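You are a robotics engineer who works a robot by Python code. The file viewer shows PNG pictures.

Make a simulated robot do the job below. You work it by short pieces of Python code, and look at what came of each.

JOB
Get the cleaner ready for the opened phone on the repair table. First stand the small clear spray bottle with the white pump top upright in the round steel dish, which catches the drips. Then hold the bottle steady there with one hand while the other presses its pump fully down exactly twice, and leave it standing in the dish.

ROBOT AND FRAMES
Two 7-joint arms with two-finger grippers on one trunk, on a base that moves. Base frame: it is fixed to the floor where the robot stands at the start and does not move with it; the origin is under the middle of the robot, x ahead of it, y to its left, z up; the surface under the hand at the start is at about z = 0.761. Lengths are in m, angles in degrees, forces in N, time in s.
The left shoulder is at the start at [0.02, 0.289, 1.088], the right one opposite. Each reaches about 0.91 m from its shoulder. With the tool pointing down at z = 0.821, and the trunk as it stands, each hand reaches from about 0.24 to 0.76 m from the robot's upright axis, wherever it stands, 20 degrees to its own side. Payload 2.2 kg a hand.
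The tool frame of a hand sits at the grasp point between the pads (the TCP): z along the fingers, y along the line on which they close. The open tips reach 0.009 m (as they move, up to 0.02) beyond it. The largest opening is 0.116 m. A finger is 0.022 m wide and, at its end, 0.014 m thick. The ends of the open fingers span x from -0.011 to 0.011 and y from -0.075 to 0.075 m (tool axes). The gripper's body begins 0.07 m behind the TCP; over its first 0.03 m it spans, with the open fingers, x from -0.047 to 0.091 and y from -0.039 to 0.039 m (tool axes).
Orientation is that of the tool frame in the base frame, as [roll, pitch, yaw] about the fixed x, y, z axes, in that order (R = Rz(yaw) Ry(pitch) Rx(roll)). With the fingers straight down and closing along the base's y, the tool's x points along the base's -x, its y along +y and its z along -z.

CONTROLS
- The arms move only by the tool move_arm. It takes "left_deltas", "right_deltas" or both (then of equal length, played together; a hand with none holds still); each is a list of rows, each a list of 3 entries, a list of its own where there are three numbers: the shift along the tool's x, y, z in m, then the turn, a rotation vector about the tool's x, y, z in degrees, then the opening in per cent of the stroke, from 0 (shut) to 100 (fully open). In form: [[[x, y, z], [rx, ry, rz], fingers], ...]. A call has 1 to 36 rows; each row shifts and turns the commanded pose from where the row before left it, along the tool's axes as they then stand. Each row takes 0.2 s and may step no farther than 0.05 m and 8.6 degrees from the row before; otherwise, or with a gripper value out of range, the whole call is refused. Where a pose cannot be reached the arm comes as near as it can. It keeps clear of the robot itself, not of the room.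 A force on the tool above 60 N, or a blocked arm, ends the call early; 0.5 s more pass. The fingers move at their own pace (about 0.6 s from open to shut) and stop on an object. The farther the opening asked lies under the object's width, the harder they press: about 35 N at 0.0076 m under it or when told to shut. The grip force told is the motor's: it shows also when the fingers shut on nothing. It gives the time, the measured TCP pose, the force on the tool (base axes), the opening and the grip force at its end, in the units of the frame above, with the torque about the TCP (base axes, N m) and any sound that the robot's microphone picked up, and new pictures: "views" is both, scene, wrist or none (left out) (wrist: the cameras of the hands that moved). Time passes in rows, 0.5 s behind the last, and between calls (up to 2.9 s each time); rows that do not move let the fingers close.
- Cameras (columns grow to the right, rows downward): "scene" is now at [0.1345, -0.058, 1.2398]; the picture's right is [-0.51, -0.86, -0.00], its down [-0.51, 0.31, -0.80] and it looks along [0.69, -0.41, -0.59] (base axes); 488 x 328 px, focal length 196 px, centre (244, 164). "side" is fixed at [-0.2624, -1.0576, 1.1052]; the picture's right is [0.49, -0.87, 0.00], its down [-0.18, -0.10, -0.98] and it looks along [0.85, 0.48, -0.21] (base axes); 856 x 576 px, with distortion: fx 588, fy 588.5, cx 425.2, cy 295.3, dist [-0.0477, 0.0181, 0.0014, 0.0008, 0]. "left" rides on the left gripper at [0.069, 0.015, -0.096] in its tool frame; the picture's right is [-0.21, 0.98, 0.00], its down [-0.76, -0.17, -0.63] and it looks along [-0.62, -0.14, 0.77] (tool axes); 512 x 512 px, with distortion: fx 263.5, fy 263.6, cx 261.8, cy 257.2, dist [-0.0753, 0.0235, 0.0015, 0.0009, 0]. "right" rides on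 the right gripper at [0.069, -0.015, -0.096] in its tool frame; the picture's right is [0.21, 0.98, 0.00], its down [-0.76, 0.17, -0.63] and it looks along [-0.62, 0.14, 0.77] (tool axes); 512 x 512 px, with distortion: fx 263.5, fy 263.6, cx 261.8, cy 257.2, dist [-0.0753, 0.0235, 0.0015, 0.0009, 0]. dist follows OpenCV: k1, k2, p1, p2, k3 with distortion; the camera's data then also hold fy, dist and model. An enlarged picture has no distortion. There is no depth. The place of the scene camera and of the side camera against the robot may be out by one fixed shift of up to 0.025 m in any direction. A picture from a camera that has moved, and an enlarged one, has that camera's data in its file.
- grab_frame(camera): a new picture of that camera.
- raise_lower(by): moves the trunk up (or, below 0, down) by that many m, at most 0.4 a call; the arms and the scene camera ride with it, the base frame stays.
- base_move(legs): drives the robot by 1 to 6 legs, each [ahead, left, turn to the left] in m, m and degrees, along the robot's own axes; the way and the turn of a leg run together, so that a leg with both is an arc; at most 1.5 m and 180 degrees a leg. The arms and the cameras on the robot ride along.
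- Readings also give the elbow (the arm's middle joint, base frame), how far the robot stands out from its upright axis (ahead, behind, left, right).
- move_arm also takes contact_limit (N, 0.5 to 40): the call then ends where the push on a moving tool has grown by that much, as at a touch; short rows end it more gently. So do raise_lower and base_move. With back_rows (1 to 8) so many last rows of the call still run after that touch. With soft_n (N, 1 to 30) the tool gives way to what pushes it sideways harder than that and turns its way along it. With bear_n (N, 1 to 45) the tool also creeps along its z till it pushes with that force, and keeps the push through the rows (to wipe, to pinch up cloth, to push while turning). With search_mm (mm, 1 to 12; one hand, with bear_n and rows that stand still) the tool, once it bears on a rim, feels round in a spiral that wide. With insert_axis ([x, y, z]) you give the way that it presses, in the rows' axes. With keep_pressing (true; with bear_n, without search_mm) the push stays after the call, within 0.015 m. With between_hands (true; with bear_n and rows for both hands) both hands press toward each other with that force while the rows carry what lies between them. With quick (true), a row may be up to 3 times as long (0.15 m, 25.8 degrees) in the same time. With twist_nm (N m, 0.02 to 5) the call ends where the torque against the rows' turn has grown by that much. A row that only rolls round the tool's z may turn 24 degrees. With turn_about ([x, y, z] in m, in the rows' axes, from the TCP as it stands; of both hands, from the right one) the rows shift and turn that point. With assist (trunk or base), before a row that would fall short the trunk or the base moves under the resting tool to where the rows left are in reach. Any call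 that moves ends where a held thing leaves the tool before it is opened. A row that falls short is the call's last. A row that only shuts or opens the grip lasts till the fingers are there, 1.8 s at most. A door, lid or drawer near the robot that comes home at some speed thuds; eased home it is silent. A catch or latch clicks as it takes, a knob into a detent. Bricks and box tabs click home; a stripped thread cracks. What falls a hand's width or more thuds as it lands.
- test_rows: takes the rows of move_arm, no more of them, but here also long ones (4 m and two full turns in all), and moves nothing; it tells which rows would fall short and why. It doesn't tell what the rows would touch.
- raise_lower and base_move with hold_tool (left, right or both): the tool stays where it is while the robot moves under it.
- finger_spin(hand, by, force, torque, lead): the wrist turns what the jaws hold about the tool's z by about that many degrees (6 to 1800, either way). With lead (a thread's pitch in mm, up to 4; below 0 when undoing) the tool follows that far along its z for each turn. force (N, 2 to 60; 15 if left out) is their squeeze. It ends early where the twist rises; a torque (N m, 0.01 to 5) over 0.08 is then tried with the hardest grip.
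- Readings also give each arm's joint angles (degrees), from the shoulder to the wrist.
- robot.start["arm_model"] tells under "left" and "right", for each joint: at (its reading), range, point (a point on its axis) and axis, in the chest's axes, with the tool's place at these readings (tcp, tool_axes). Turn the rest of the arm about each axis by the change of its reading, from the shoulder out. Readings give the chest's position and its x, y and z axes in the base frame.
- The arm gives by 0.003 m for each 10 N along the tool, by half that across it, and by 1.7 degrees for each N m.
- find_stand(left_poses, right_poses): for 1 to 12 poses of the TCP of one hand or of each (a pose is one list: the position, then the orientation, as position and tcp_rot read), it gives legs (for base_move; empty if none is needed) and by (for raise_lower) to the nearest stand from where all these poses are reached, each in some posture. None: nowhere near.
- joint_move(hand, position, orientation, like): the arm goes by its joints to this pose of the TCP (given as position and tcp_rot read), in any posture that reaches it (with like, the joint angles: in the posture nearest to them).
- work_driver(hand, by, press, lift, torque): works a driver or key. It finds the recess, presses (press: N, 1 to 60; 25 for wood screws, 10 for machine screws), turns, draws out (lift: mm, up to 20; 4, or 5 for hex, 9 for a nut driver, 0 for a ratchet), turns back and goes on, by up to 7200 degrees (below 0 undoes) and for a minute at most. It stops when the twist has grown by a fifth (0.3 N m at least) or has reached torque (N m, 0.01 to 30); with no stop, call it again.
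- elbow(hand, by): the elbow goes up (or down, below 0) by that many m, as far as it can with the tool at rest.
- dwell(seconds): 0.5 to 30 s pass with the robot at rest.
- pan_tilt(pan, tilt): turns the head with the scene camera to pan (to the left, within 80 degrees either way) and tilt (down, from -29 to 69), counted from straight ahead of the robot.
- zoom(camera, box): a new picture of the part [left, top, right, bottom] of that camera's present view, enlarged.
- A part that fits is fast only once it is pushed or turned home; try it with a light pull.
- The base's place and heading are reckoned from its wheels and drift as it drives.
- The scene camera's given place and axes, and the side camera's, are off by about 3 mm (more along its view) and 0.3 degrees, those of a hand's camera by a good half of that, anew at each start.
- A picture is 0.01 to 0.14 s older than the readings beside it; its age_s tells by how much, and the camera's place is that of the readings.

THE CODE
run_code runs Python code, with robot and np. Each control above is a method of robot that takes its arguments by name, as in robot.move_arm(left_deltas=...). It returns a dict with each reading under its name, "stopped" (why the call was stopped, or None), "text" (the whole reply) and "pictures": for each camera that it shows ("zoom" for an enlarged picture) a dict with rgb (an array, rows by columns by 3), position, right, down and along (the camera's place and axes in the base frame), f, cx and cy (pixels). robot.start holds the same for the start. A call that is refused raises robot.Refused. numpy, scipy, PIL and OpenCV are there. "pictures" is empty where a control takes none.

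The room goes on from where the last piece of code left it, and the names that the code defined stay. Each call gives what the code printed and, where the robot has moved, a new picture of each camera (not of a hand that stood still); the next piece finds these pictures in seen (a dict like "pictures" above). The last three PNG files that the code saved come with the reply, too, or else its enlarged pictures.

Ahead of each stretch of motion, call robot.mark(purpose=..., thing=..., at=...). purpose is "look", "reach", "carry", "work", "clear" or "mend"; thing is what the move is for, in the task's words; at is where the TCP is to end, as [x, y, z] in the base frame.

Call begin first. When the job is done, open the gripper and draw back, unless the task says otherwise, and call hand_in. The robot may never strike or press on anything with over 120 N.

Request:
begin()

```text
The code runs in /workdir/runs/start0.
time: 0.0
left_position: [0.4686, 0.0683, 0.988]
left_tcp_rot: [179.9, -0.1, 179.9]
left_ft_force: [-0.2, -0.5, 1.3]
left_wrist_torque: [0.04, 0.02, 0.02]
left_finger_gap: 0.1143
left_finger_force: 0.0
left_joint angles: [148.5, -6.6, 29.1, 97.8, -12.4, -52.0, 36.0]
left_elbow: [0.2309, 0.2307, 1.3831]
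right_position: [0.3528, -0.3159, 1.0617]
right_tcp_rot: [179.8, -0.2, -180.0]
right_ft_force: [-0.1, -0.6, 0.5]
right_wrist_torque: [0.02, 0.0, 0.01]
right_finger_gap: 0.1147
right_finger_force: 0.0
right_joint angles: [170.0, 41.3, 25.4, 125.2, -44.6, -70.9, 43.0]
right_elbow: [0.0979, -0.5198, 1.3588]
trunk travel left (down, up): [-0.231, 0.259]
robot x, y, heading: [-0.0027, 0.0028, -0.1]
stands out: [0.527, 0.274, 0.35, 0.604]
chest position: [0.0027, -0.0018, 1.0864]
chest axes: [[1.0, 0.0, -0.0032], [0.0, 1.0, 0.0022], [0.0032, -0.0022, 1.0]]
head pan, tilt: [-30.9, 36.3]
at 0 s; pictures: scene, right, left, side
```

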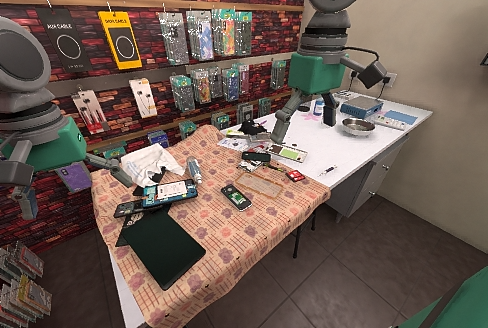

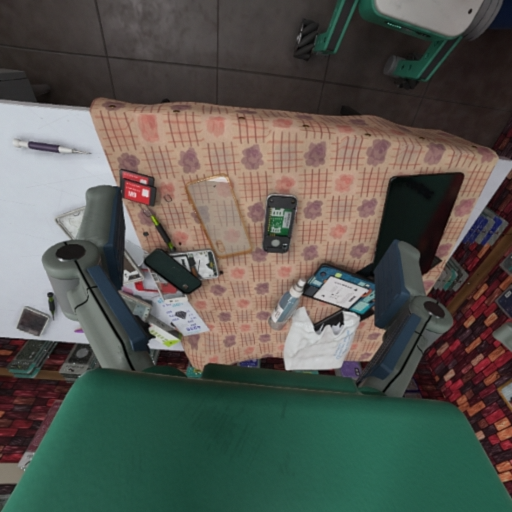

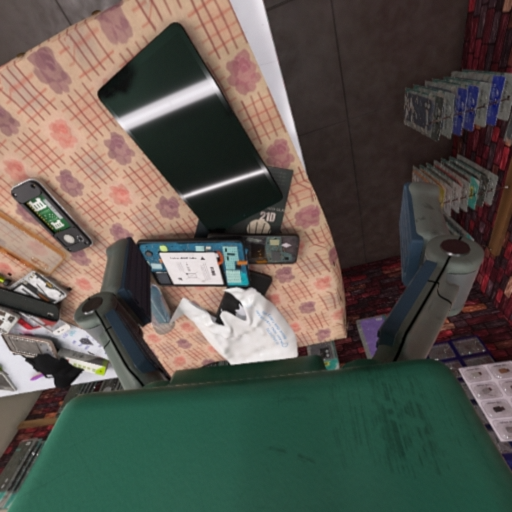

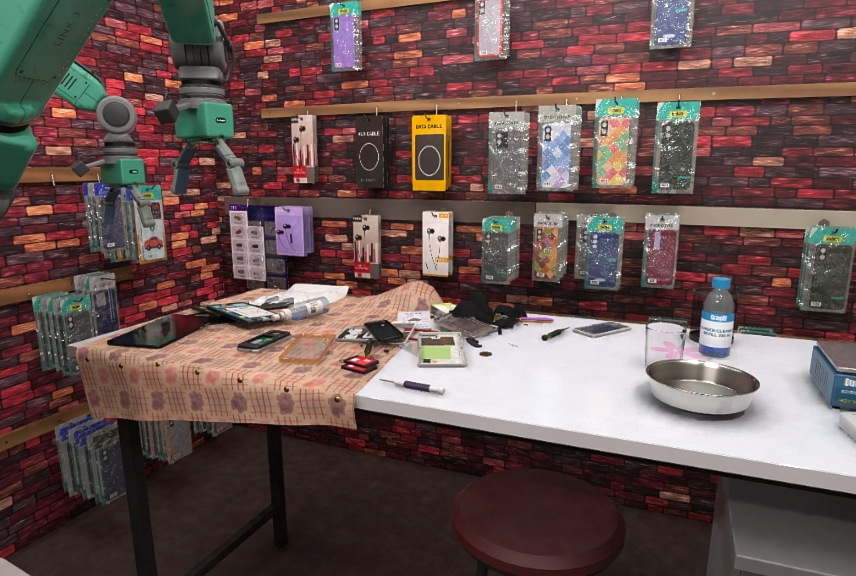

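```python
from PIL import Image
print(robot.start.keys())
print(robot.start["arm_model"])
for k,v in robot.start["pictures"].items():
    print(k,{a:b for a,b in v.items() if a!='rgb'})
def Z(cam,box,name):
    r=robot.zoom(camera=cam,box=box)
    p=r["pictures"]["zoom"]
    Image.fromarray(p["rgb"]).save(name)
    print(name,p["rgb"].shape,{a:b for a,b in p.items() if a!='rgb'})
    return p
z1=Z("right",[240,250,340,350],"z1.png")
z2=Z("side",[230,260,370,354],"z2.png")
z3=Z("scene",[160,140,230,200],"z3.png")
```

```text
dict_keys(['stopped', 'text', 'time', 'left_position', 'left_tcp_rot', 'left_ft_force', 'left_wrist_torque', 'left_finger_gap', 'left_finger_force', 'left_joint angles', 'left_elbow', 'right_position', 'right_tcp_rot', 'right_ft_force', 'right_wrist_torque', 'right_finger_gap', 'right_finger_force', 'right_joint angles', 'right_elbow', 'trunk travel left (down, up)', 'robot x, y, heading', 'stands out', 'chest position', 'chest axes', 'head pan, tilt', 'pictures', 'arm_model'])
{'left': {'at': [148.5, -6.56, 29.14, 97.76, -12.41, -52.01, 35.99], 'range': [[-66.0, 170.0], [-23.0, 147.0], [-147.0, 147.0], [2.0, 144.0], [-164.0, 164.0], [-115.0, 115.0], [-172.0, 172.0]], 'point': [[0.0166, 0.218, 0.0006], [0.0166, 0.291, 0.0004], [0.0729, 0.2787, 0.0932], [0.2269, 0.2349, 0.2938], [0.3149, 0.1794, 0.2524], [0.4613, 0.0731, 0.1129], [0.4616, 0.0729, 0.0579]], 'axis': [[0.0, -1.0, 0.0022], [-0.8543, 0.0012, 0.5197], [-0.5163, 0.1123, -0.849], [0.4679, 0.8673, -0.1698], [-0.641, 0.4653, 0.6104], [-0.5877, -0.8091, -0.0004], [-0.0054, 0.0035, 1.0]], 'slides': [False, False, False, False, False, False, False], 'tcp': [0.4625, 0.0724, -0.0947], 'tool_axes': [[-1.0, 0.0, -0.0054], [0.0001, 1.0, -0.0035], [0.0054, -0.0035, -1.0]]}, 'right': {'at': [169.98, 41.34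, 25.37, 125.24, -44.64, -70.85, 43.0], 'range': [[-66.0, 170.0], [-23.0, 147.0], [-147.0, 147.0], [2.0, 144.0], [-164.0, 164.0], [-115.0, 115.0], [-172.0, 172.0]], 'point': [[0.0166, -0.2132, 0.0016], [0.0166, -0.2862, 0.0017], [0.0306, -0.3581, 0.0827], [0.0926, -0.516, 0.2754], [0.1873, -0.4578, 0.2614], [0.3455, -0.3109, 0.1868], [0.3458, -0.3111, 0.1318]], 'axis': [[0.0, -1.0, 0.0022], [0.9853, -0.0004, -0.1709], [0.1283, -0.6589, 0.7412], [-0.3201, 0.6798, 0.6598], [0.6926, 0.6431, -0.3266], [0.682, -0.7313, 0.0061], [0.0052, -0.0035, -1.0]], 'slides': [False, False, False, False, False, False, False], 'tcp': [0.3466, -0.3116, -0.0208], 'tool_axes': [[-1.0, 0.0, -0.0052], [0.0, 1.0, -0.0035], [0.0052, -0.0035, -1.0]]}}
scene {'position': array([ 0.1345, -0.058 ,  1.2398]), 'right': array([-5.138e-01, -8.579e-01, -3.000e-04]), 'down': array([-0.5099,  0.3056, -0.8041]), 'along': array([ 0.6899, -0.413 , -0.5945]), 'f': 195.6, 'cx': 244.0, 'cy': 164.0, 'age_s': 0.085}
right {'position': array([ 0.2847, -0.3316,  1.1571]), 'right': array([-2.152e-01,  9.766e-01,  7.000e-04]), 'down': array([0.7563, 0.1662, 0.6327]), 'along': array([ 0.6178,  0.1367, -0.7744]), 'f': 263.5, 'cx': 261.8, 'cy': 257.2, 'fy': 263.6, 'dist': array([-0.0753,  0.0235,  0.0015,  0.0009,  0.    ]), 'model': 'radial', 'age_s': 0.088}
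left {'position': array([0.4016, 0.0838, 1.0851]), 'right': array([ 2.132e-01,  9.770e-01, -7.000e-04]), 'down': array([ 0.7568, -0.1648,  0.6325]), 'along': array([ 0.6179, -0.1353, -0.7745]), 'f': 263.5, 'cx': 261.8, 'cy': 257.2, 'fy': 263.6, 'dist': array([-0.0753,  0.0235,  0.0015,  0.0009,  0.    ]), 'model': 'radial', 'age_s': 0.088}
side {'position': array([-0.2624, -1.0576,  1.1052]), 'right': array([ 0.4878, -0.8729,  0.    ]), 'down': array([-0.1846, -0.1031, -0.9774]), 'along': array([ 0.8532,  0.4768, -0.2114]), 'f': 588.0, 'cx': 425.2, 'cy': 295.3, 'fy': 588.5, 'dist': array([-0.0477,  0.0181,  0.0014,  0.0008,  0.    ]), 'model': 'radial', 'age_s': 0.097}
z1.png (512, 512, 3) {'position': array([ 0.2847, -0.3316,  1.1571]), 'right': array([-2.152e-01,  9.766e-01,  7.000e-04]), 'down': array([0.7563, 0.1662, 0.6327]), 'along': array([ 0.6178,  0.1367, -0.7744]), 'f': 1333.0, 'cx': 111.2, 'cy': 36.7, 'age_s': 0.088}
z2.png (575, 856, 3) {'position': array([-0.2624, -1.0576,  1.1052]), 'right': array([ 0.4878, -0.8729,  0.    ]), 'down': array([-0.1846, -0.1031, -0.9774]), 'along': array([ 0.8532,  0.4768, -0.2114]), 'f': 3565.0, 'cx': 1191.0, 'cy': 216.6, 'age_s': 0.097}
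z3.png (328, 488, 3) {'position': array([ 0.1345, -0.058 ,  1.2398]), 'right': array([-5.138e-01, -8.579e-01, -3.000e-04]), 'down': array([-0.5099,  0.3056, -0.8041]), 'along': array([ 0.6899, -0.413 , -0.5945]), 'f': 1069.0, 'cx': 511.9, 'cy': 131.2, 'age_s': 0.085}
at 0 s; pictures: z1.png, z2.png, z3.png
```

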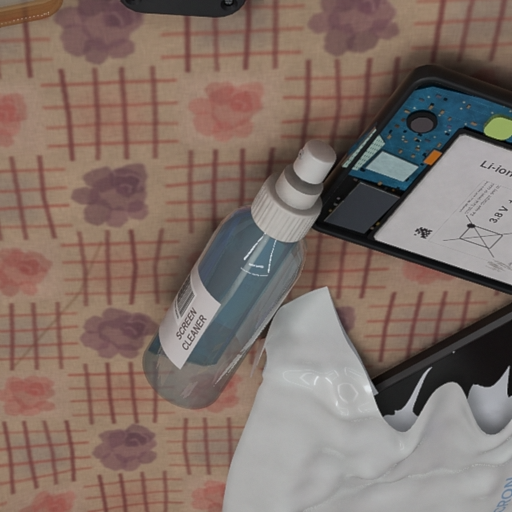

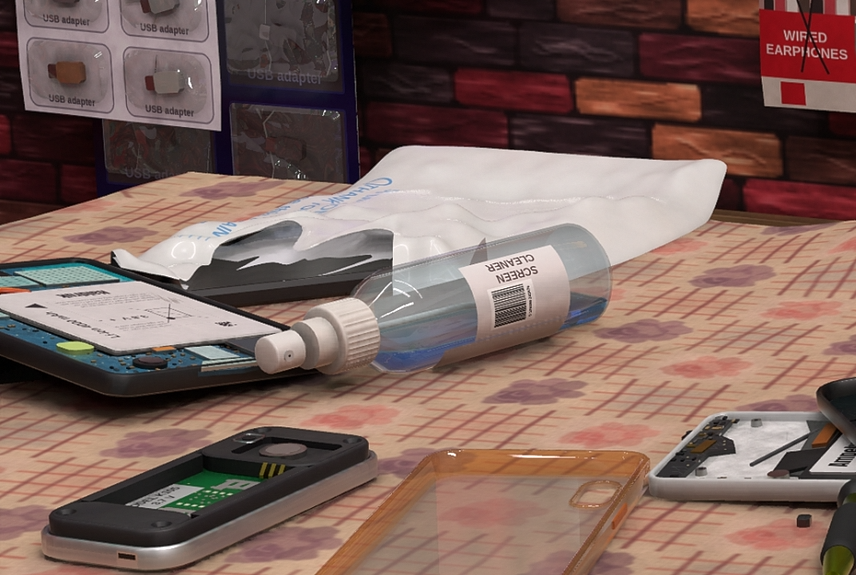

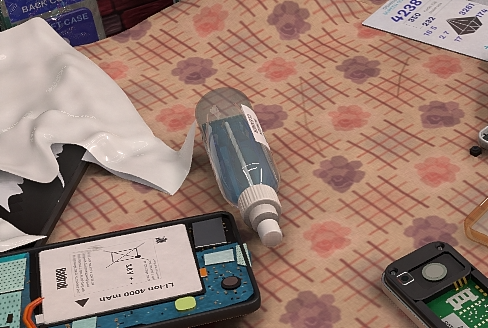

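```python
z4=Z("side",[620,260,800,430],"z4.png")
z5=Z("scene",[310,85,400,150],"z5.png")
z6=Z("left",[110,250,230,370],"z6.png")
def ray(p,u,v):
    import cv2
    if 'dist' in p:
        K=np.array([[p['f'],0,p['cx']],[0,p.get('fy',p['f']),p['cy']],[0,0,1]])
        x,y=cv2.undistortPoints(np.array([[[u,v]]],float),K,np.array(p['dist'],float))[0,0]
    else:
        x=(u-p['cx'])/p['f'];y=(v-p['cy'])/p['f']
    d=np.array(p['along'])+x*np.array(p['right'])+y*np.array(p['down'])
    return np.array(p['position'],float),d/np.linalg.norm(d)
def onz(p,u,v,z):
    o,d=ray(p,u,v);return o+d*(z-o[2])/d[2]
def tri(*rs):
    A=np.zeros((3,3));b=np.zeros(3)
    for o,d in rs:
        M=np.eye(3)-np.outer(d,d);A+=M;b+=M@o
    x=np.linalg.solve(A,b)
    return x,[float(np.linalg.norm(np.cross(x-o,d))) for o,d in rs]
def proj(p,X):
    X=np.asarray(X,float)-p['position']
    x=X@p['right']/(X@p['along']);y=X@p['down']/(X@p['along'])
    if 'dist' in p:
        k1,k2,p1,p2,k3=p['dist'];r=x*x+y*y;s=1+k1*r+k2*r*r+k3*r**3
        x,y=x*s+2*p1*x*y+p2*(r+2*x*x),y*s+p1*(r+2*y*y)+2*p2*x*y
    return np.array([p['cx']+p['f']*x,p['cy']+p.get('fy',p['f'])*y]).T
np.set_printoptions(precision=4,suppress=True)
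print('top',tri(ray(z1,322,150),ray(z2,266,355),ray(z3,274,239)))
print('top',tri(ray(z1,322,150),ray(z3,274,239)))
print('top',tri(ray(z1,322,150),ray(z2,266,355)))
print('collar',tri(ray(z1,285,209),ray(z2,348,335),ray(z3,259,201)))
print('bot',tri(ray(z1,185,376),ray(z2,585,273),ray(z3,222,108)))
for z in (0.761,0.77,0.78,0.79):
    print(z,onz(z1,322,150,z),onz(z1,185,376,z),onz(z2,266,355,z),onz(z3,274,239,z))
```

```text
z4.png (575, 856, 3) {'position': array([-0.2624, -1.0576,  1.1052]), 'right': array([ 0.4878, -0.8729,  0.    ]), 'down': array([-0.1846, -0.1031, -0.9774]), 'along': array([ 0.8532,  0.4768, -0.2114]), 'f': 1957.7, 'cx': -532.0, 'cy': 120.3, 'age_s': 0.097}
z5.png (328, 488, 3) {'position': array([ 0.1345, -0.058 ,  1.2398]), 'right': array([-5.138e-01, -8.579e-01, -3.000e-04]), 'down': array([-0.5099,  0.3056, -0.8041]), 'along': array([ 0.6899, -0.413 , -0.5945]), 'f': 986.8, 'cx': -316.1, 'cy': 398.6, 'age_s': 0.085}
z6.png (512, 512, 3) {'position': array([0.4016, 0.0838, 1.0851]), 'right': array([ 2.132e-01,  9.770e-01, -7.000e-04]), 'down': array([ 0.7568, -0.1648,  0.6325]), 'along': array([ 0.6179, -0.1353, -0.7745]), 'f': 1075.1, 'cx': 641.7, 'cy': 33.5, 'age_s': 0.088}
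top (array([ 0.6256, -0.1823,  0.7933]), [0.01262508251484647, 0.008912854146499559, 0.004429380741218297])
top (array([ 0.6071, -0.1804,  0.8076]), [0.0061610793256616555, 0.006161079325661683])
top (array([ 0.6255, -0.1809,  0.7907]), [0.010681282356769368, 0.010681282356769475])
collar (array([ 0.6626, -0.1863,  0.793 ]), [0.014106939158543826, 0.008909685190202585, 0.006174145906267919])
bot (array([ 0.7792, -0.1992,  0.7916]), [0.014966949418885314, 0.01005641884651435, 0.0053224775380306625])
0.761 [ 0.641  -0.1638  0.761 ] [ 0.8003 -0.1811  0.761 ] [ 0.7308 -0.0923  0.761 ] [ 0.6681 -0.1936  0.761 ]
0.77 [ 0.6329 -0.1676  0.77  ] [ 0.7886 -0.1845  0.77  ] [ 0.7048 -0.1175  0.77  ] [ 0.6581 -0.191   0.77  ]
0.78 [ 0.6239 -0.1718  0.78  ] [ 0.7756 -0.1883  0.78  ] [ 0.6759 -0.1456  0.78  ] [ 0.6469 -0.1882  0.78  ]
0.79 [ 0.6149 -0.1761  0.79  ] [ 0.7626 -0.1921  0.79  ] [ 0.6471 -0.1736  0.79  ] [ 0.6358 -0.1854  0.79  ]
at 0 s; pictures: z4.png, z5.png, z6.png
```

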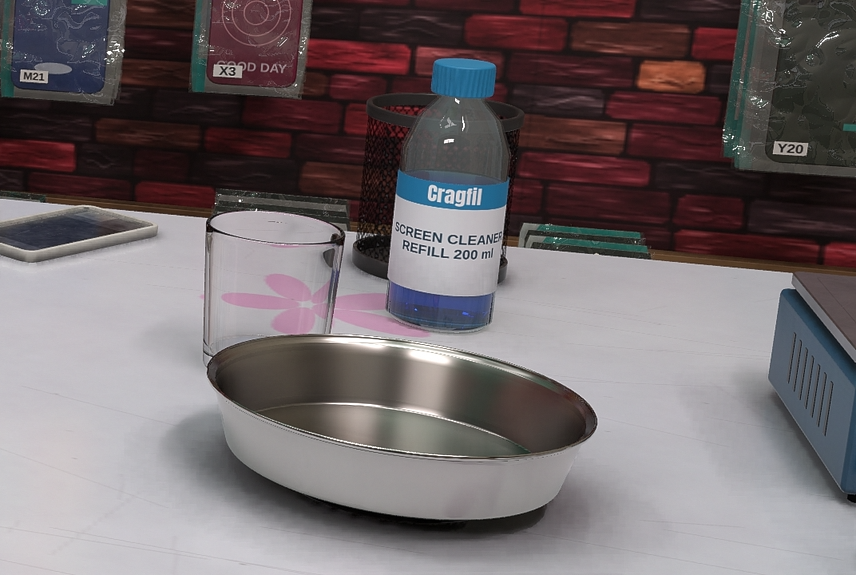

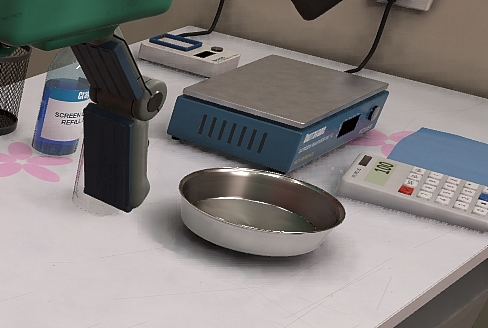

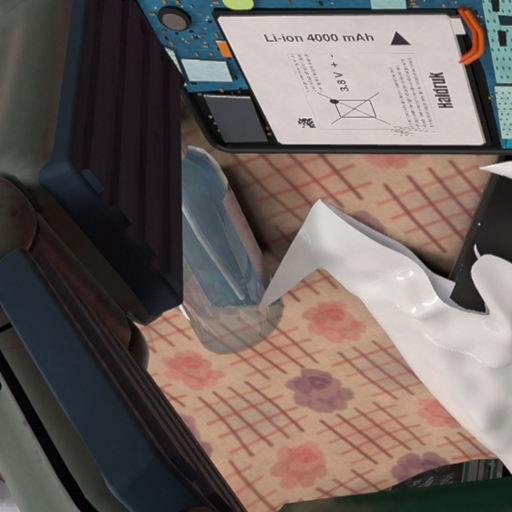

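```python
a1=Z("right",[255,180,385,330],"a1.png")
a2=Z("left",[0,150,270,330],"a2.png")
a3=Z("scene",[135,165,260,220],"a3.png")
```

```text
a1.png (512, 512, 3) {'position': array([ 0.2847, -0.3316,  1.1571]), 'right': array([-0.2152,  0.9766,  0.0007]), 'down': array([0.7563, 0.1662, 0.6327]), 'along': array([ 0.6178,  0.1367, -0.7744]), 'f': 881.3, 'cx': 56.9, 'cy': 264.2, 'age_s': 0.088}
a2.png (512, 512, 3) {'position': array([0.4016, 0.0838, 1.0851]), 'right': array([ 0.2132,  0.977 , -0.0007]), 'down': array([ 0.7568, -0.1648,  0.6325]), 'along': array([ 0.6179, -0.1353, -0.7745]), 'f': 469.3, 'cx': 497.3, 'cy': 289.7, 'age_s': 0.088}
a3.png (328, 488, 3) {'position': array([ 0.1345, -0.058 ,  1.2398]), 'right': array([-0.5138, -0.8579, -0.0003]), 'down': array([-0.5099,  0.3056, -0.8041]), 'along': array([ 0.6899, -0.413 , -0.5945]), 'f': 763.4, 'cx': 425.5, 'cy': 52.7, 'age_s': 0.085}
at 0 s; pictures: a1.png, a2.png, a3.png
```

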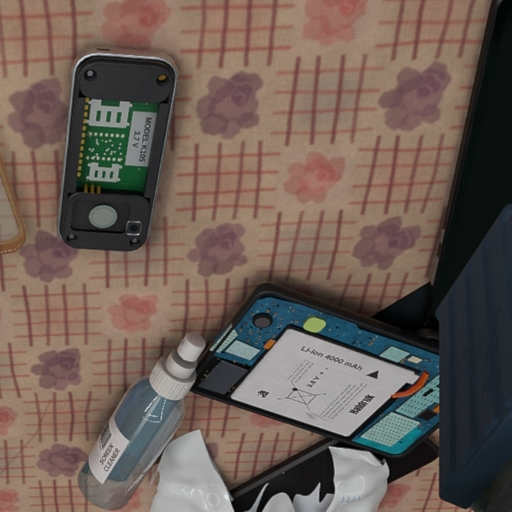

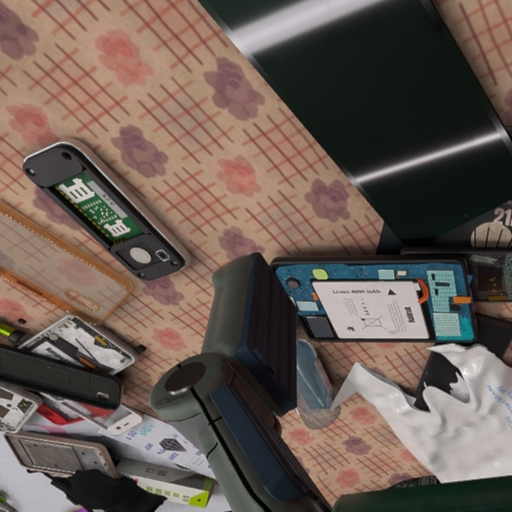

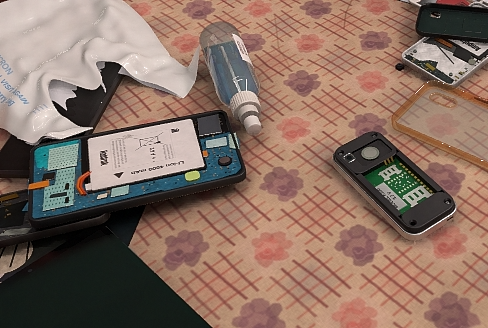

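```python
a4=Z("side",[190,275,330,369],"a4.png")
a5=Z("side",[635,340,775,434],"a5.png")
a6=Z("scene",[330,108,385,145],"a6.png")
```

```text
a4.png (575, 856, 3) {'position': array([-0.2624, -1.0576,  1.1052]), 'right': array([ 0.4878, -0.8729,  0.    ]), 'down': array([-0.1846, -0.1031, -0.9774]), 'along': array([ 0.8532,  0.4768, -0.2114]), 'f': 3548.0, 'cx': 1431.1, 'cy': 125.7, 'age_s': 0.097}
a5.png (575, 856, 3) {'position': array([-0.2624, -1.0576,  1.1052]), 'right': array([ 0.4878, -0.8729,  0.    ]), 'down': array([-0.1846, -0.1031, -0.9774]), 'along': array([ 0.8532,  0.4768, -0.2114]), 'f': 3491.6, 'cx': -1252.3, 'cy': -262.4, 'age_s': 0.097}
a6.png (328, 488, 3) {'position': array([ 0.1345, -0.058 ,  1.2398]), 'right': array([-0.5138, -0.8579, -0.0003]), 'down': array([-0.5099,  0.3056, -0.8041]), 'along': array([ 0.6899, -0.413 , -0.5945]), 'f': 1733.6, 'cx': -762.2, 'cy': 496.4, 'age_s': 0.085}
at 0 s; pictures: a4.png, a5.png, a6.png
```

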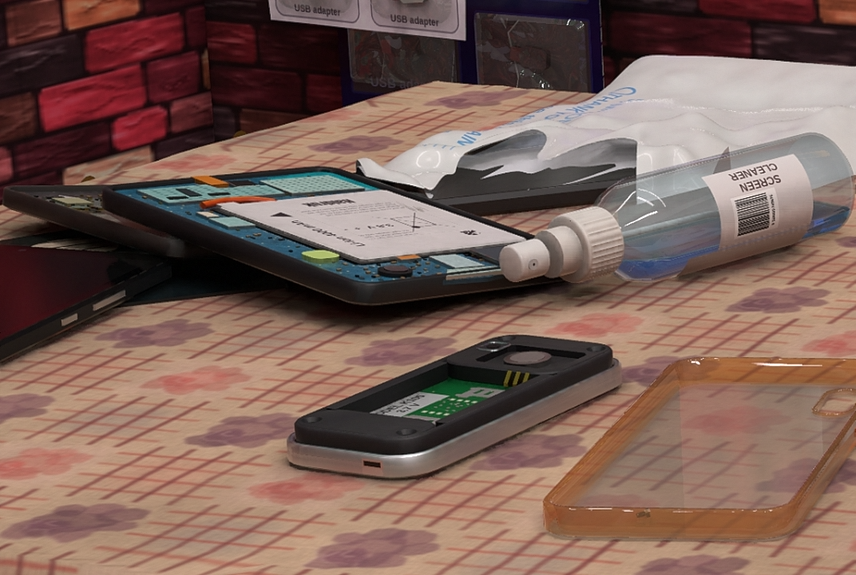

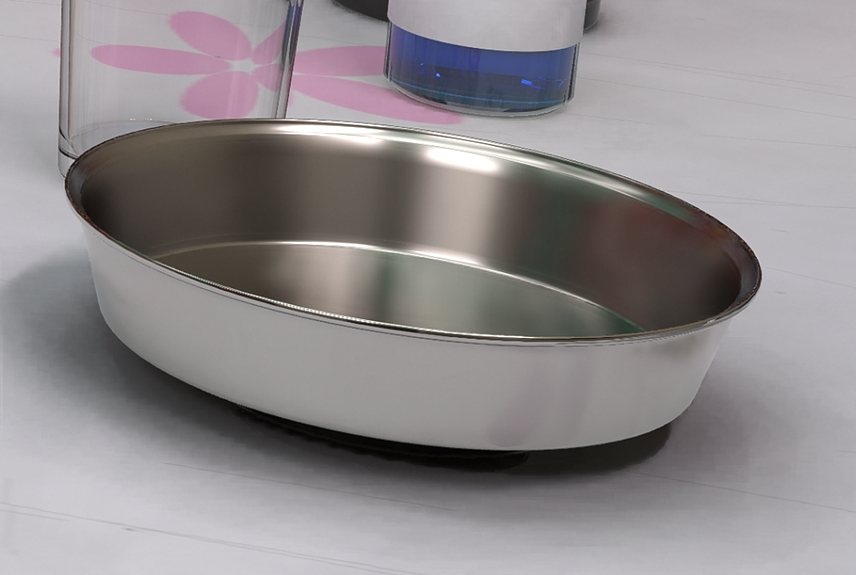

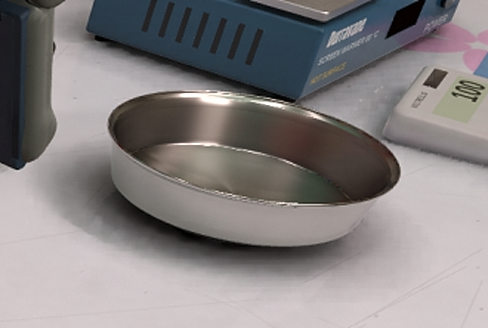

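```python
F={'oval':[(315,325),(320,273),(192,176),(320,256)],
'tri':[(373,374),(391,292),(119,175),(282,215)],
'spk':[(103,216),(141,255),(371,153),(527,357)],
'cam':[(262,321),(293,283),(225,160),(396,267)],
'cam2':[(134,228),(163,256),(349,157),(494,345)]}
P={}
for k,v in F.items():
    P[k],e=tri(ray(a1,*v[0]),ray(a2,*v[1]))
    q,e2=tri(ray(a3,*v[2]),ray(a4,*v[3]))
    print(k,P[k],np.round(e,4),q,np.round(e2,4),P[k]-q)
# cloth flowers
for a,b in [((229,105),(141,152)),((315,178),(239,175)),((417,97),(236,90)),((386,242),(328,200))]:
    print(tri(ray(a1,*a),ray(a2,*b)))
```

```text
oval [ 0.5977 -0.1074  0.7798] [0.0004 0.0004] [ 0.6069 -0.1209  0.7941] [0.0013 0.0013] [-0.0092  0.0134 -0.0143]
tri [ 0.6278 -0.0571  0.7811] [0.0002 0.0002] [ 0.6364 -0.0707  0.7964] [0.0018 0.0018] [-0.0086  0.0135 -0.0153]
spk [ 0.5542 -0.2464  0.7716] [0.0002 0.0002] [ 0.562  -0.26    0.7876] [0.0012 0.0012] [-0.0078  0.0136 -0.016 ]
cam [ 0.605  -0.1368  0.7757] [0.0002 0.0002] [ 0.6135 -0.1504  0.792 ] [0.0017 0.0017] [-0.0086  0.0136 -0.0163]
cam2 [ 0.558  -0.2282  0.7728] [0.0005 0.0005] [ 0.5666 -0.2416  0.7882] [0.001 0.001] [-0.0086  0.0134 -0.0154]
(array([ 0.4814, -0.1982,  0.7587]), [0.00020341674551426416, 0.00020341674551435982])
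(array([ 0.5128, -0.1383,  0.7595]), [0.0005133133650713376, 0.0005133133650712247])
(array([ 0.457 , -0.1069,  0.7585]), [6.105877340991295e-05, 6.105877340979295e-05])
(array([ 0.5453, -0.0818,  0.7601]), [0.00014504663617897467, 0.00014504663617868693])
at 0 s; pictures: none, as the robot has not moved
```

```python
SH=np.array([-0.0086,0.0135,-0.0155])
def sh(p,s=None):
    q=dict(p);q['position']=np.array(p['position'])+(SH if s is None else s);return q
Z2,Z3,Z4,Z5,A4,A5,A6=[sh(p) for p in (z2,z3,z4,z5,a4,a5,a6)]
SIDE0=sh(robot.start['pictures']['side']);SC0=sh(robot.start['pictures']['scene'])
print('top',tri(ray(z1,322,150),ray(Z2,266,355),ray(Z3,274,239)))
print('collar',tri(ray(z1,285,209),ray(Z2,348,335),ray(Z3,259,201)))
print('bot',tri(ray(z1,185,376),ray(Z2,585,273),ray(Z3,222,108),ray(z6,236,322)))
print('nozzle',tri(ray(z1,301,153),ray(Z2,289,356)))
print('bag tip',tri(ray(z6,260,308),ray(Z2,486,239),ray(Z3,196,119)))
print('bag corner',tri(ray(z6,320,200),ray(z1,327,288),ray(Z3,174,194)))
print('phone corner',tri(ray(z6,218,151),ray(z1,313,226),ray(Z3,231,213)))
# dish rim fit
from scipy.optimize import least_squares
rim5=[(65,188),(100,145),(190,121),(300,119),(450,139),(600,173),(700,212),(762,275),(735,316),(640,340),(520,342),(400,331),(280,307),(170,271),(95,228)]
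rim6=[(108,126),(130,100),(200,91),(280,101),(350,125),(400,172),(370,199),(300,207),(220,195),(150,168)]
def res(x):
    r=[]
    for p,pts in((A5,rim5),(A6,rim6)):
        for u,v in pts:
            q=onz(p,u,v,x[2]);r.append(np.hypot(*(q[:2]-x[:2]))-x[3])
    return r
s=least_squares(res,[0.6,-1.0,0.8,0.08]);print(s.x,np.round(s.fun,4))
dish=s.x.copy()
fl5=[(155,258),(230,243),(320,243),(420,255),(520,277),(600,305),(640,328)]
fl6=[(133,153),(170,143),(220,147),(280,161),(330,183),(349,200)]
def res2(x):
    r=[]
    for p,pts in((A5,fl5),(A6,fl6)):
        for u,v in pts:
            q=onz(p,u,v,x[0]);r.append(np.hypot(*(q[:2]-dish[:2]))-x[1])
    return r
s=least_squares(res2,[0.77,0.06]);print(s.x,np.round(s.fun,4))
for n,(u,v) in dict(edge1=(358,398),edge2=(856,478),edge0=(75,345),back1=(560,316),back2=(810,341),glass=(663,368),refill=(714,353),warm=(830,405)).items():
    print(n,onz(SIDE0,u,v,0.758))
```

```text
top (array([ 0.6255, -0.1714,  0.7779]), [0.0004336487615585575, 0.0012992131759871385, 0.0014100841649399203])
collar (array([ 0.6625, -0.1756,  0.7779]), [0.0011559520459551522, 0.001004799303751287, 0.00019650669270958955])
bot (array([ 0.7755, -0.1906,  0.7798]), [0.002220841388116852, 0.002449787179597363, 0.002071674444668144, 0.0021515808976441775])
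nozzle (array([ 0.6295, -0.1789,  0.7782]), [0.0006048462776276992, 0.0006048462776275698])
bag tip (array([ 0.7512, -0.1652,  0.794 ]), [0.00019563912094057394, 0.00147314949472996, 0.0013711585901306392])
bag corner (array([ 0.7241, -0.1342,  0.7593]), [0.0006017639429148321, 0.0008612391002407636, 0.0014359732405056162])
phone corner (array([ 0.6768, -0.1579,  0.768 ]), [0.0016165323935044312, 0.0015496649149458082, 0.003007214796478502])
[ 0.6104 -1.0025  0.8007  0.0756] [-0.0011 -0.0004  0.0024  0.0023 -0.0016 -0.0004  0.0006  0.0002  0.0008
  0.0008  0.0001  0.0001 -0.0004 -0.0009 -0.0017 -0.0011 -0.0009 -0.0007
  0.0002 -0.0005 -0.0006 -0.0006  0.0018  0.0018 -0.0003]
[0.7726 0.0618] [-0.      0.0006  0.0004  0.0001  0.0009  0.0017  0.001  -0.0005  0.0014
 -0.0019 -0.0027 -0.0008 -0.0001]
edge1 [ 0.393  -0.5592  0.758 ]
edge2 [ 0.468  -1.1772  0.758 ]
edge0 [0.339  0.0774 0.758 ]
back1 [ 1.0229 -0.6761  0.758 ]
back2 [ 1.0689 -1.1728  0.758 ]
glass [ 0.7546 -0.9358  0.758 ]
refill [ 0.8893 -1.0077  0.758 ]
warm [ 0.7001 -1.1735  0.758 ]
at 0 s; pictures: none, as the robot has not moved
```

```python
import cv2
from scipy.spatial.transform import Rotation as Rot, Slerp
def circ(c,ax,r,n=48):
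    ax=np.array(ax,float);ax/=np.linalg.norm(ax)
    a=np.cross(ax,[0.3,0.5,0.81]);a/=np.linalg.norm(a);b=np.cross(ax,a)
    t=np.linspace(0,2*np.pi,n)
    return np.array(c)+r*(np.outer(np.cos(t),a)+np.outer(np.sin(t),b))
def overlay(p,curves,name,scale=1,col=(0,255,0)):
    im=cv2.resize(np.ascontiguousarray(p['rgb']),None,fx=scale,fy=scale,interpolation=cv2.INTER_CUBIC)
    for c in curves:
        uv=(proj(p,c)+0.5)*scale-0.5
        cv2.polylines(im,[np.round(uv*16).astype(np.int32)],False,col,1,cv2.LINE_AA,4)
    Image.fromarray(im).save(name)
top=np.array([0.6255,-0.1714,0.778]);bot=np.array([0.777,-0.1895,0.778])
ax=(top-bot);L=np.linalg.norm(ax);ax/=L;print(L,ax)
prof=[(0,0.017),(0.003,0.019),(0.05,0.019),(0.078,0.019),(0.092,0.019),(0.108,0.0125),(0.124,0.0125),(L,0.007)]
cs=[circ(bot+ax*h,ax,r) for h,r in prof]
overlay(z1,cs,'o1.png',2);overlay(Z2,cs,'o2.png');overlay(Z3,cs,'o3.png',2)
R0=robot.start['pictures']['right']
print('wheels',onz(R0,305,40,0.05),onz(R0,398,68,0.05))
print('stool',onz(SIDE0,538,515,0.45),onz(SIDE0,453,510,0.45),onz(SIDE0,540,562,0.45))
print('phone far edge',onz(z6,218,151,0.769),onz(z6,320,153,0.771),onz(z1,313,226,0.769),onz(z1,400,259,0.771))
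print('legs',onz(SC0,295,256,0),onz(SC0,311,229,0),onz(SC0,338,224,0),onz(SC0,376,194,0),onz(SC0,487,252,0))
```

```text
0.15257739019920358 [-0.9929  0.1186  0.    ]
wheels [ 0.223  -0.1975  0.05  ] [0.2222 0.1466 0.05  ]
stool [ 0.7    -0.7459  0.45  ] [ 0.6372 -0.5975  0.45  ] [ 0.5697 -0.7934  0.45  ]
phone far edge [ 0.678  -0.1575  0.769 ] [ 0.6864 -0.1152  0.771 ] [ 0.6774 -0.1569  0.769 ] [ 0.6873 -0.1145  0.771 ]
legs [ 0.5237 -0.6649  0.    ] [ 0.6152 -0.9044  0.    ] [ 0.5429 -1.1091  0.    ] [ 0.5777 -1.6559  0.    ] [-0.1017 -1.7611  0.    ]
at 0 s; pictures: o1.png, o2.png, o3.png
```

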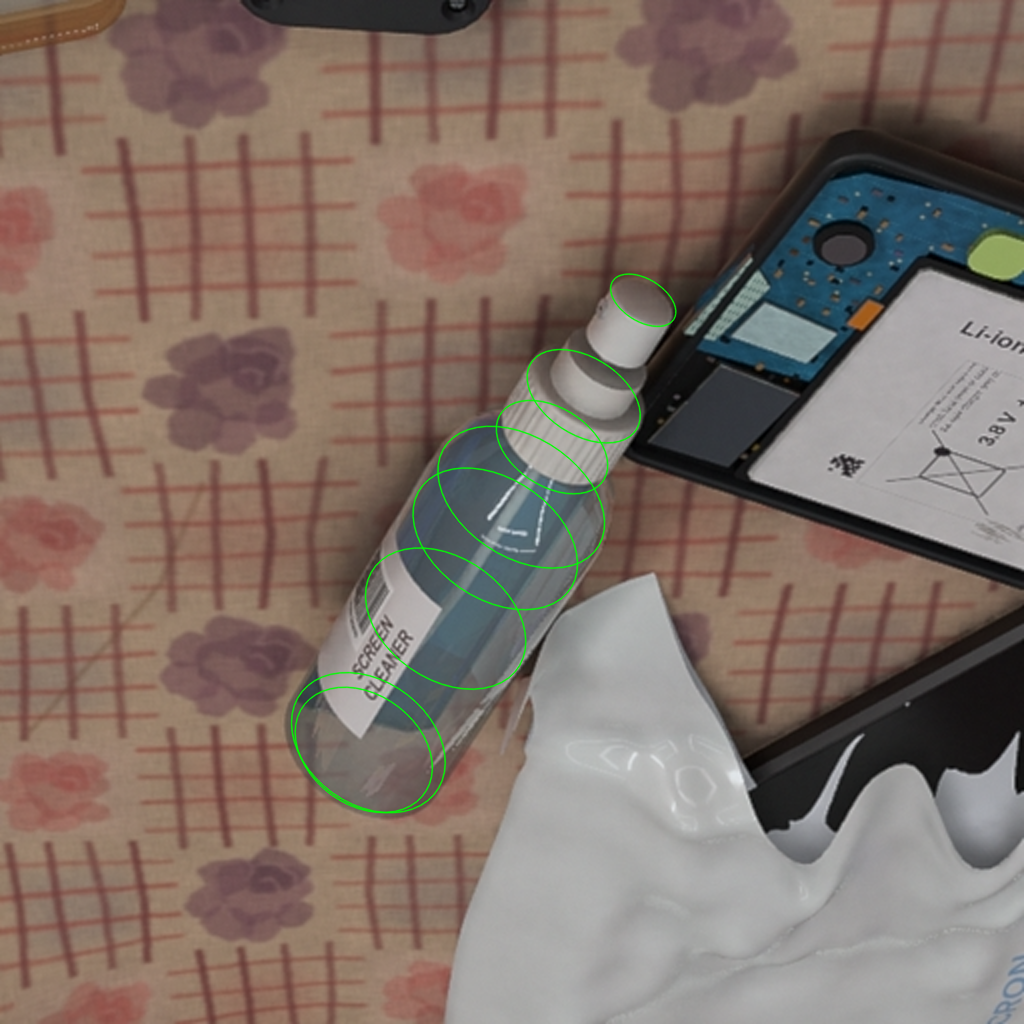

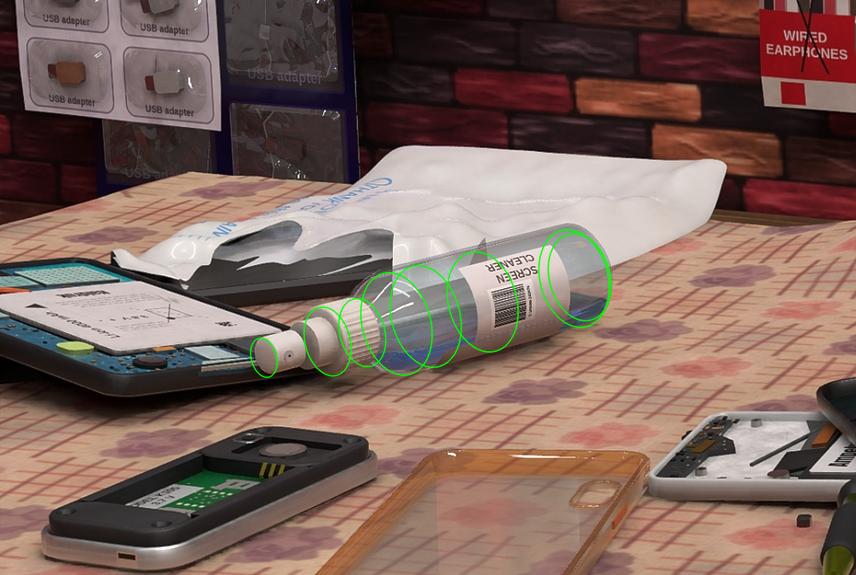

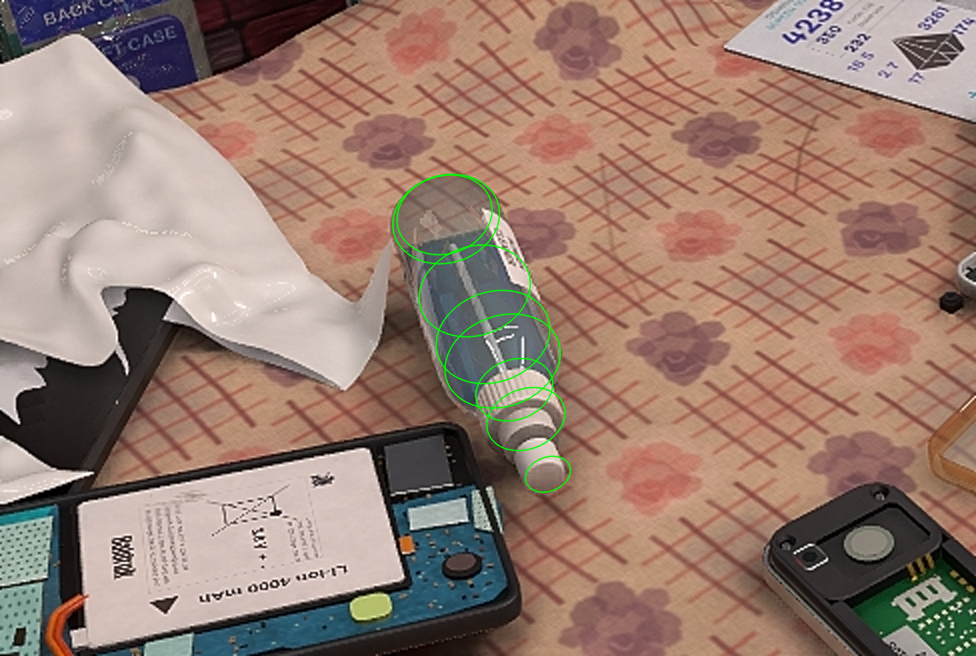

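```python
AM=robot.start['arm_model']
last=robot.start
def Rof(rpy): return Rot.from_euler('xyz',rpy,degrees=True).as_matrix()
def rpy(R): return Rot.from_matrix(R).as_euler('xyz',degrees=True)
def fk(hand,q,r=None,base=(0,0,0),dz=0,pts=False):
    r=r or last
    m=AM[hand];R=np.eye(3);t=np.zeros(3);PP=[]
    for i in range(7):
        a=np.array(m['axis'][i]);a=a/np.linalg.norm(a);p=np.array(m['point'][i])
        PP.append(R@p+t)
        Ri=Rot.from_rotvec(a*np.radians(q[i]-m['at'][i])).as_matrix()
        t=t+R@(p-Ri@p);R=R@Ri
    C=np.array(r['chest axes']).T;c=np.array(r['chest position'])+[0,0,dz]
    B=Rot.from_euler('z',base[2],degrees=True).as_matrix();C=B@C;c=B@c+[base[0],base[1],0]
    p=C@(R@np.array(m['tcp'])+t)+c;Rt=C@R@np.array(m['tool_axes']).T
    if pts: return p,Rt,np.array([C@x+c for x in PP])
    return p,Rt
for h in('left','right'):
    p,R,PP=fk(h,last[h+'_joint angles'],pts=True);print(p,rpy(R),PP[3])
def frame(z,x):
    z=np.array(z,float);z/=np.linalg.norm(z);x=np.array(x,float);x=x-z*(x@z);x/=np.linalg.norm(x)
    return np.column_stack([x,np.cross(z,x),z])
def pose(h,r=None):
    r=r or last
    return np.array(r[h+'_position']),Rof(r[h+'_tcp_rot'])
def torows(p0,R0,seq):
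    rows=[]
    for p,R,g in seq:
        rows.append([(R0.T@(p-p0)).tolist(),Rot.from_matrix(R0.T@R).as_rotvec(degrees=True).tolist(),float(g)])
        p0,R0=p,R
    return rows
UP=np.array([0,0,1.])
def Rgrasp(th):
    t=np.radians(th);return frame(-UP*np.cos(t)-ax*np.sin(t),ax)
def Rup(th,yaw):
    t=np.radians(th);y=np.radians(yaw);h=np.array([np.cos(y),np.sin(y),0]);return frame(h*np.cos(t)-UP*np.sin(t),UP)
G=bot+ax*0.075;G[2]=0.783;print(G)
p0,R0_=pose('right')
for th in (20,):
  for yaw in (0,30,60,90):
    Rg=Rgrasp(th)
    seq=[(G-Rg[:,2]*0.08,Rg,55),(G,Rg,55),(G+[-0.03,-0.01,0.1],Rg,30),(np.array([0.6,-0.2,0.98]),Rup(th,yaw),30),(np.array([0.6,-0.2,0.85]),Rup(th,yaw),30)]
    print(th,yaw,robot.test_rows(right_deltas=torows(p0,R0_,seq))['text'])
```

```text
[0.4647 0.0711 0.99  ] [-179.9868    0.0994 -179.9806] [0.2305 0.2322 1.38  ]
[ 0.3493 -0.3133  1.0642] [-179.8964    0.1192  179.9896] [ 0.0961 -0.5182  1.3606]
[ 0.7025 -0.1806  0.783 ]
20 0 every row is in reach
20 30 every row is in reach
20 60 every row is in reach
20 90 every row is in reach
at 0 s; pictures: scene, side
```

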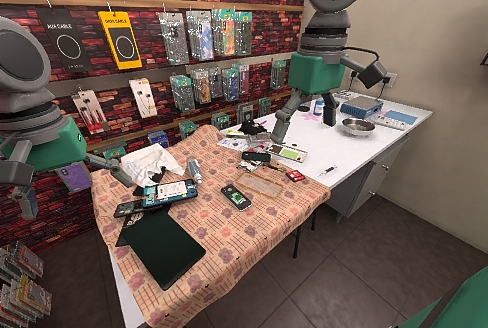

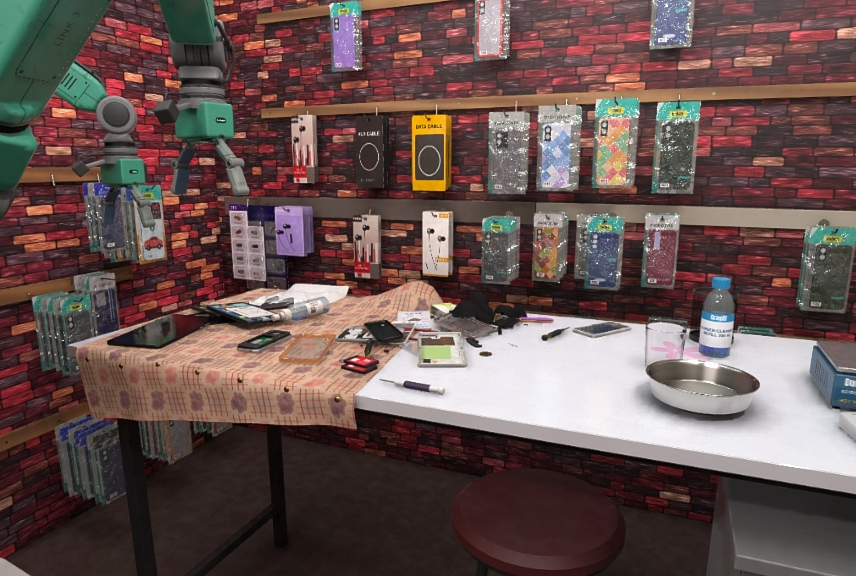

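```python
def ik(hand,p,R,q0,**kw):
    rg=np.array(AM[hand]['range']);q0=np.clip(np.array(q0,float),rg[:,0]+.02,rg[:,1]-.02);mid=rg.mean(1);hw=(rg[:,1]-rg[:,0])/2
    def f(q):
        pp,RR=fk(hand,q,**kw)
        return np.r_[(pp-p)*1000,Rot.from_matrix(R.T@RR).as_rotvec(degrees=True)*3,(q-q0)*0.03,0.15*((q-mid)/hw)**4]
    s=least_squares(f,q0,bounds=(rg[:,0],rg[:,1]))
    return s.x,np.linalg.norm(s.fun[:6])
def interp(p0,R0,g0,p1,R1,g1,ds=0.035,da=7.0,n=None,ease=False):
    a=np.degrees(Rot.from_matrix(R0.T@R1).magnitude())
    n=n or int(max(1,np.ceil(max(np.linalg.norm(p1-p0)/ds,a/da))))
    sl=Slerp([0,1],Rot.from_matrix([R0,R1]));out=[]
    for i in range(1,n+1):
        t=i/n
        if ease:t=0.5*t+0.5*(3*t*t-2*t**3)
        out.append((p0+(p1-p0)*t,sl(min(t,1)).as_matrix(),g0+(g1-g0)*t))
    return out
def sim(hand,seq,q=None,show=3,**kw):
    q=np.array(last[hand+'_joint angles']) if q is None else q
    for i,(p,R,g) in enumerate(seq):
        qn,e=ik(hand,p,R,q,**kw)
        if show and (i%show==0 or i==len(seq)-1): print(i,np.round(qn),round(e,1),round(np.abs(qn-q).max()),np.round(fk(hand,qn,pts=True,**kw)[2][3],2))
        q=qn
    return q
Rg=Rgrasp(20)
q=sim('right',interp(p0,R0_,100,G,Rg,55),show=5)
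L1=G+[-0.03,-0.01,0.1]
q=sim('right',interp(G,Rg,55,L1,Rg,30),q,show=5)
for yaw in (0,35,60):
    print('yaw',yaw)
    U=np.array([0.6,-0.25,0.98])
    q2=sim('right',interp(L1,Rg,30,U,Rup(20,yaw),30),q,show=4)
    q2=sim('right',interp(U,Rup(20,yaw),30,np.array([0.56,-0.05,0.85]),Rup(20,yaw),30),q2,show=10)
```

```text
0 [164.  39.  26. 123. -47. -66.  44.] 0.0 6 [ 0.13 -0.51  1.36]
5 [142.  25.  28. 109. -55. -47.  51.] 0.0 4 [ 0.25 -0.43  1.33]
10 [120.  12.  29.  84. -59. -39.  54.] 0.0 6 [ 0.34 -0.35  1.25]
13 [105.   4.  31.  62. -59. -39.  51.] 0.0 9 [ 0.38 -0.3   1.16]
0 [111.   6.  30.  67. -58. -40.  52.] 0.0 5 [ 0.37 -0.31  1.19]
2 [120.   9.  31.  75. -57. -42.  53.] 0.0 4 [ 0.35 -0.33  1.24]
yaw 0
0 [121.  11.  31.  77. -56. -40.  57.] 0.0 4 [ 0.34 -0.34  1.25]
4 [124.  18.  30.  85. -50. -29.  74.] 0.0 4 [ 0.32 -0.38  1.26]
8 [129.  21.  25.  94. -43. -13.  90.] 0.0 4 [ 0.3  -0.41  1.28]
12 [134.  22.  18. 103. -31.   6. 103.] 0.0 5 [ 0.29 -0.41  1.3 ]
16 [136.  23.  16. 111. -17.  23. 112.] 0.0 4 [ 0.28 -0.42  1.31]
20 [136.  25.  19. 118.  -2.  39. 121.] 0.0 4 [ 0.27 -0.43  1.31]
24 [134.  27.  26. 122.  12.  54. 132.] 0.0 4 [ 0.28 -0.44  1.3 ]
25 [134.  28.  27. 123.  16.  58. 135.] 0.0 4 [ 0.28 -0.45  1.29]
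0 [130.  24.  30. 123.  17.  62. 137.] 0.0 4 [ 0.3  -0.42  1.28]
6 [109.  -1.  41. 110.  25.  80. 142.] 0.0 4 [ 0.37 -0.26  1.18]
yaw 35
0 [120.  11.  33.  76. -55. -42.  55.] 0.0 3 [ 0.34 -0.34  1.24]
4 [121.  21.  36.  79. -44. -40.  65.] 0.0 3 [ 0.33 -0.4   1.24]
8 [122.  30.  38.  85. -35. -33.  76.] 0.0 3 [ 0.31 -0.45  1.24]
12 [123.  39.  39.  93. -26. -22.  87.] 0.0 3 [ 0.28 -0.5   1.23]
16 [124.  47.  39. 103. -17.  -8.  98.] 0.0 4 [ 0.25 -0.54  1.21]
20 [123.  55.  42. 113.  -8.  10. 107.] 0.0 5 [ 0.22 -0.57  1.19]
21 [122.  56.  43. 115.  -6.  15. 110.] 0.0 5 [ 0.22 -0.58  1.19]
0 [117.  53.  46. 117.  -7.  20. 111.] 0.0 5 [ 0.24 -0.57  1.18]
6 [ 96.  29.  54. 114. -11.  47. 116.] 0.0 5 [ 0.35 -0.44  1.1 ]
yaw 60
0 [119.  11.  33.  75. -54. -44.  53.] 0.0 4 [ 0.35 -0.34  1.24]
4 [118.  21.  40.  74. -41. -48.  58.] 0.0 3 [ 0.34 -0.4   1.23]
8 [117.  30.  44.  76. -29. -48.  66.] 0.0 3 [ 0.32 -0.45  1.21]
12 [116.  40.  47.  82. -18. -43.  76.] 0.0 3 [ 0.29 -0.51  1.2 ]
16 [115.  50.  50.  91.  -7. -33.  85.] 0.0 3 [ 0.26 -0.55  1.17]
19 [113.  58.  53.  99.   2. -23.  90.] 0.0 4 [ 0.23 -0.58  1.15]
0 [109.  56.  56. 102.   3. -18.  88.] 0.0 5 [ 0.24 -0.58  1.14]
6 [ 82.  40.  74. 105.  -1.   7.  81.] 0.0 4 [ 0.31 -0.5   1.04]
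at 0 s; pictures: none, as the robot has not moved
```

```python
CMD={h:(*pose(h),last[h+'_finger_gap']/0.116*100) for h in('left','right')}
def go(left=None,right=None,views='none',**kw):
    global last
    a={}
    for h,s in(('left',left),('right',right)):
        if s: a[h+'_deltas']=torows(CMD[h][0],CMD[h][1],s)
    r=robot.move_arm(views=views,**a,**kw);last=r
    for h,s in(('left',left),('right',right)):
        if s: CMD[h]=s[-1] if not r['stopped'] else (*pose(h,r),s[-1][2])
    print(r['text']);return r
G=bot+ax*0.080;G[2]=0.7835
Rg=Rgrasp(20)
PG=G-Rg[:,2]*0.065
robot.mark(purpose="reach",thing="small clear spray bottle",at=G.tolist())
r=go(right=interp(*CMD['right'],PG,Rg,49,n=16,ease=True))
```

```text
time: 4.5
left_position: [0.469, 0.0687, 0.9882]
left_tcp_rot: [179.9, -0.1, 179.9]
left_ft_force: [-0.2, -0.7, 0.1]
left_wrist_torque: [0.04, -0.01, -0.02]
left_finger_gap: 0.1143
left_finger_force: 0.1
left_joint angles: [148.7, -6.7, 29.2, 97.9, -12.4, -52.0, 36.2]
left_elbow: [0.2312, 0.2285, 1.3825]
right_position: [0.6747, -0.1786, 0.8459]
right_tcp_rot: [-179.9, 20.1, 173.3]
right_ft_force: [-1.3, -0.2, 0.0]
right_wrist_torque: [0.02, -0.01, 0.0]
right_finger_gap: 0.0571
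right_finger_force: 0.0
right_joint angles: [115.6, 8.6, 33.8, 75.2, -64.4, -41.6, 58.4]
right_elbow: [0.3599, -0.3264, 1.2217]
right joints allow a turn about the tool's z of: [160.0, -230.0]
trunk travel left (down, up): [-0.231, 0.259]
robot x, y, heading: [-0.0027, 0.0028, -0.1]
stands out: [0.697, 0.274, 0.351, 0.405]
chest position: [0.0048, 0.0003, 1.0869]
chest axes: [[1.0, 0.0, -0.0047], [0.0, 1.0, 0.0008], [0.0047, -0.0008, 1.0]]
head pan, tilt: [-30.9, 36.3]
at 4 s; pictures: scene, right, side
```

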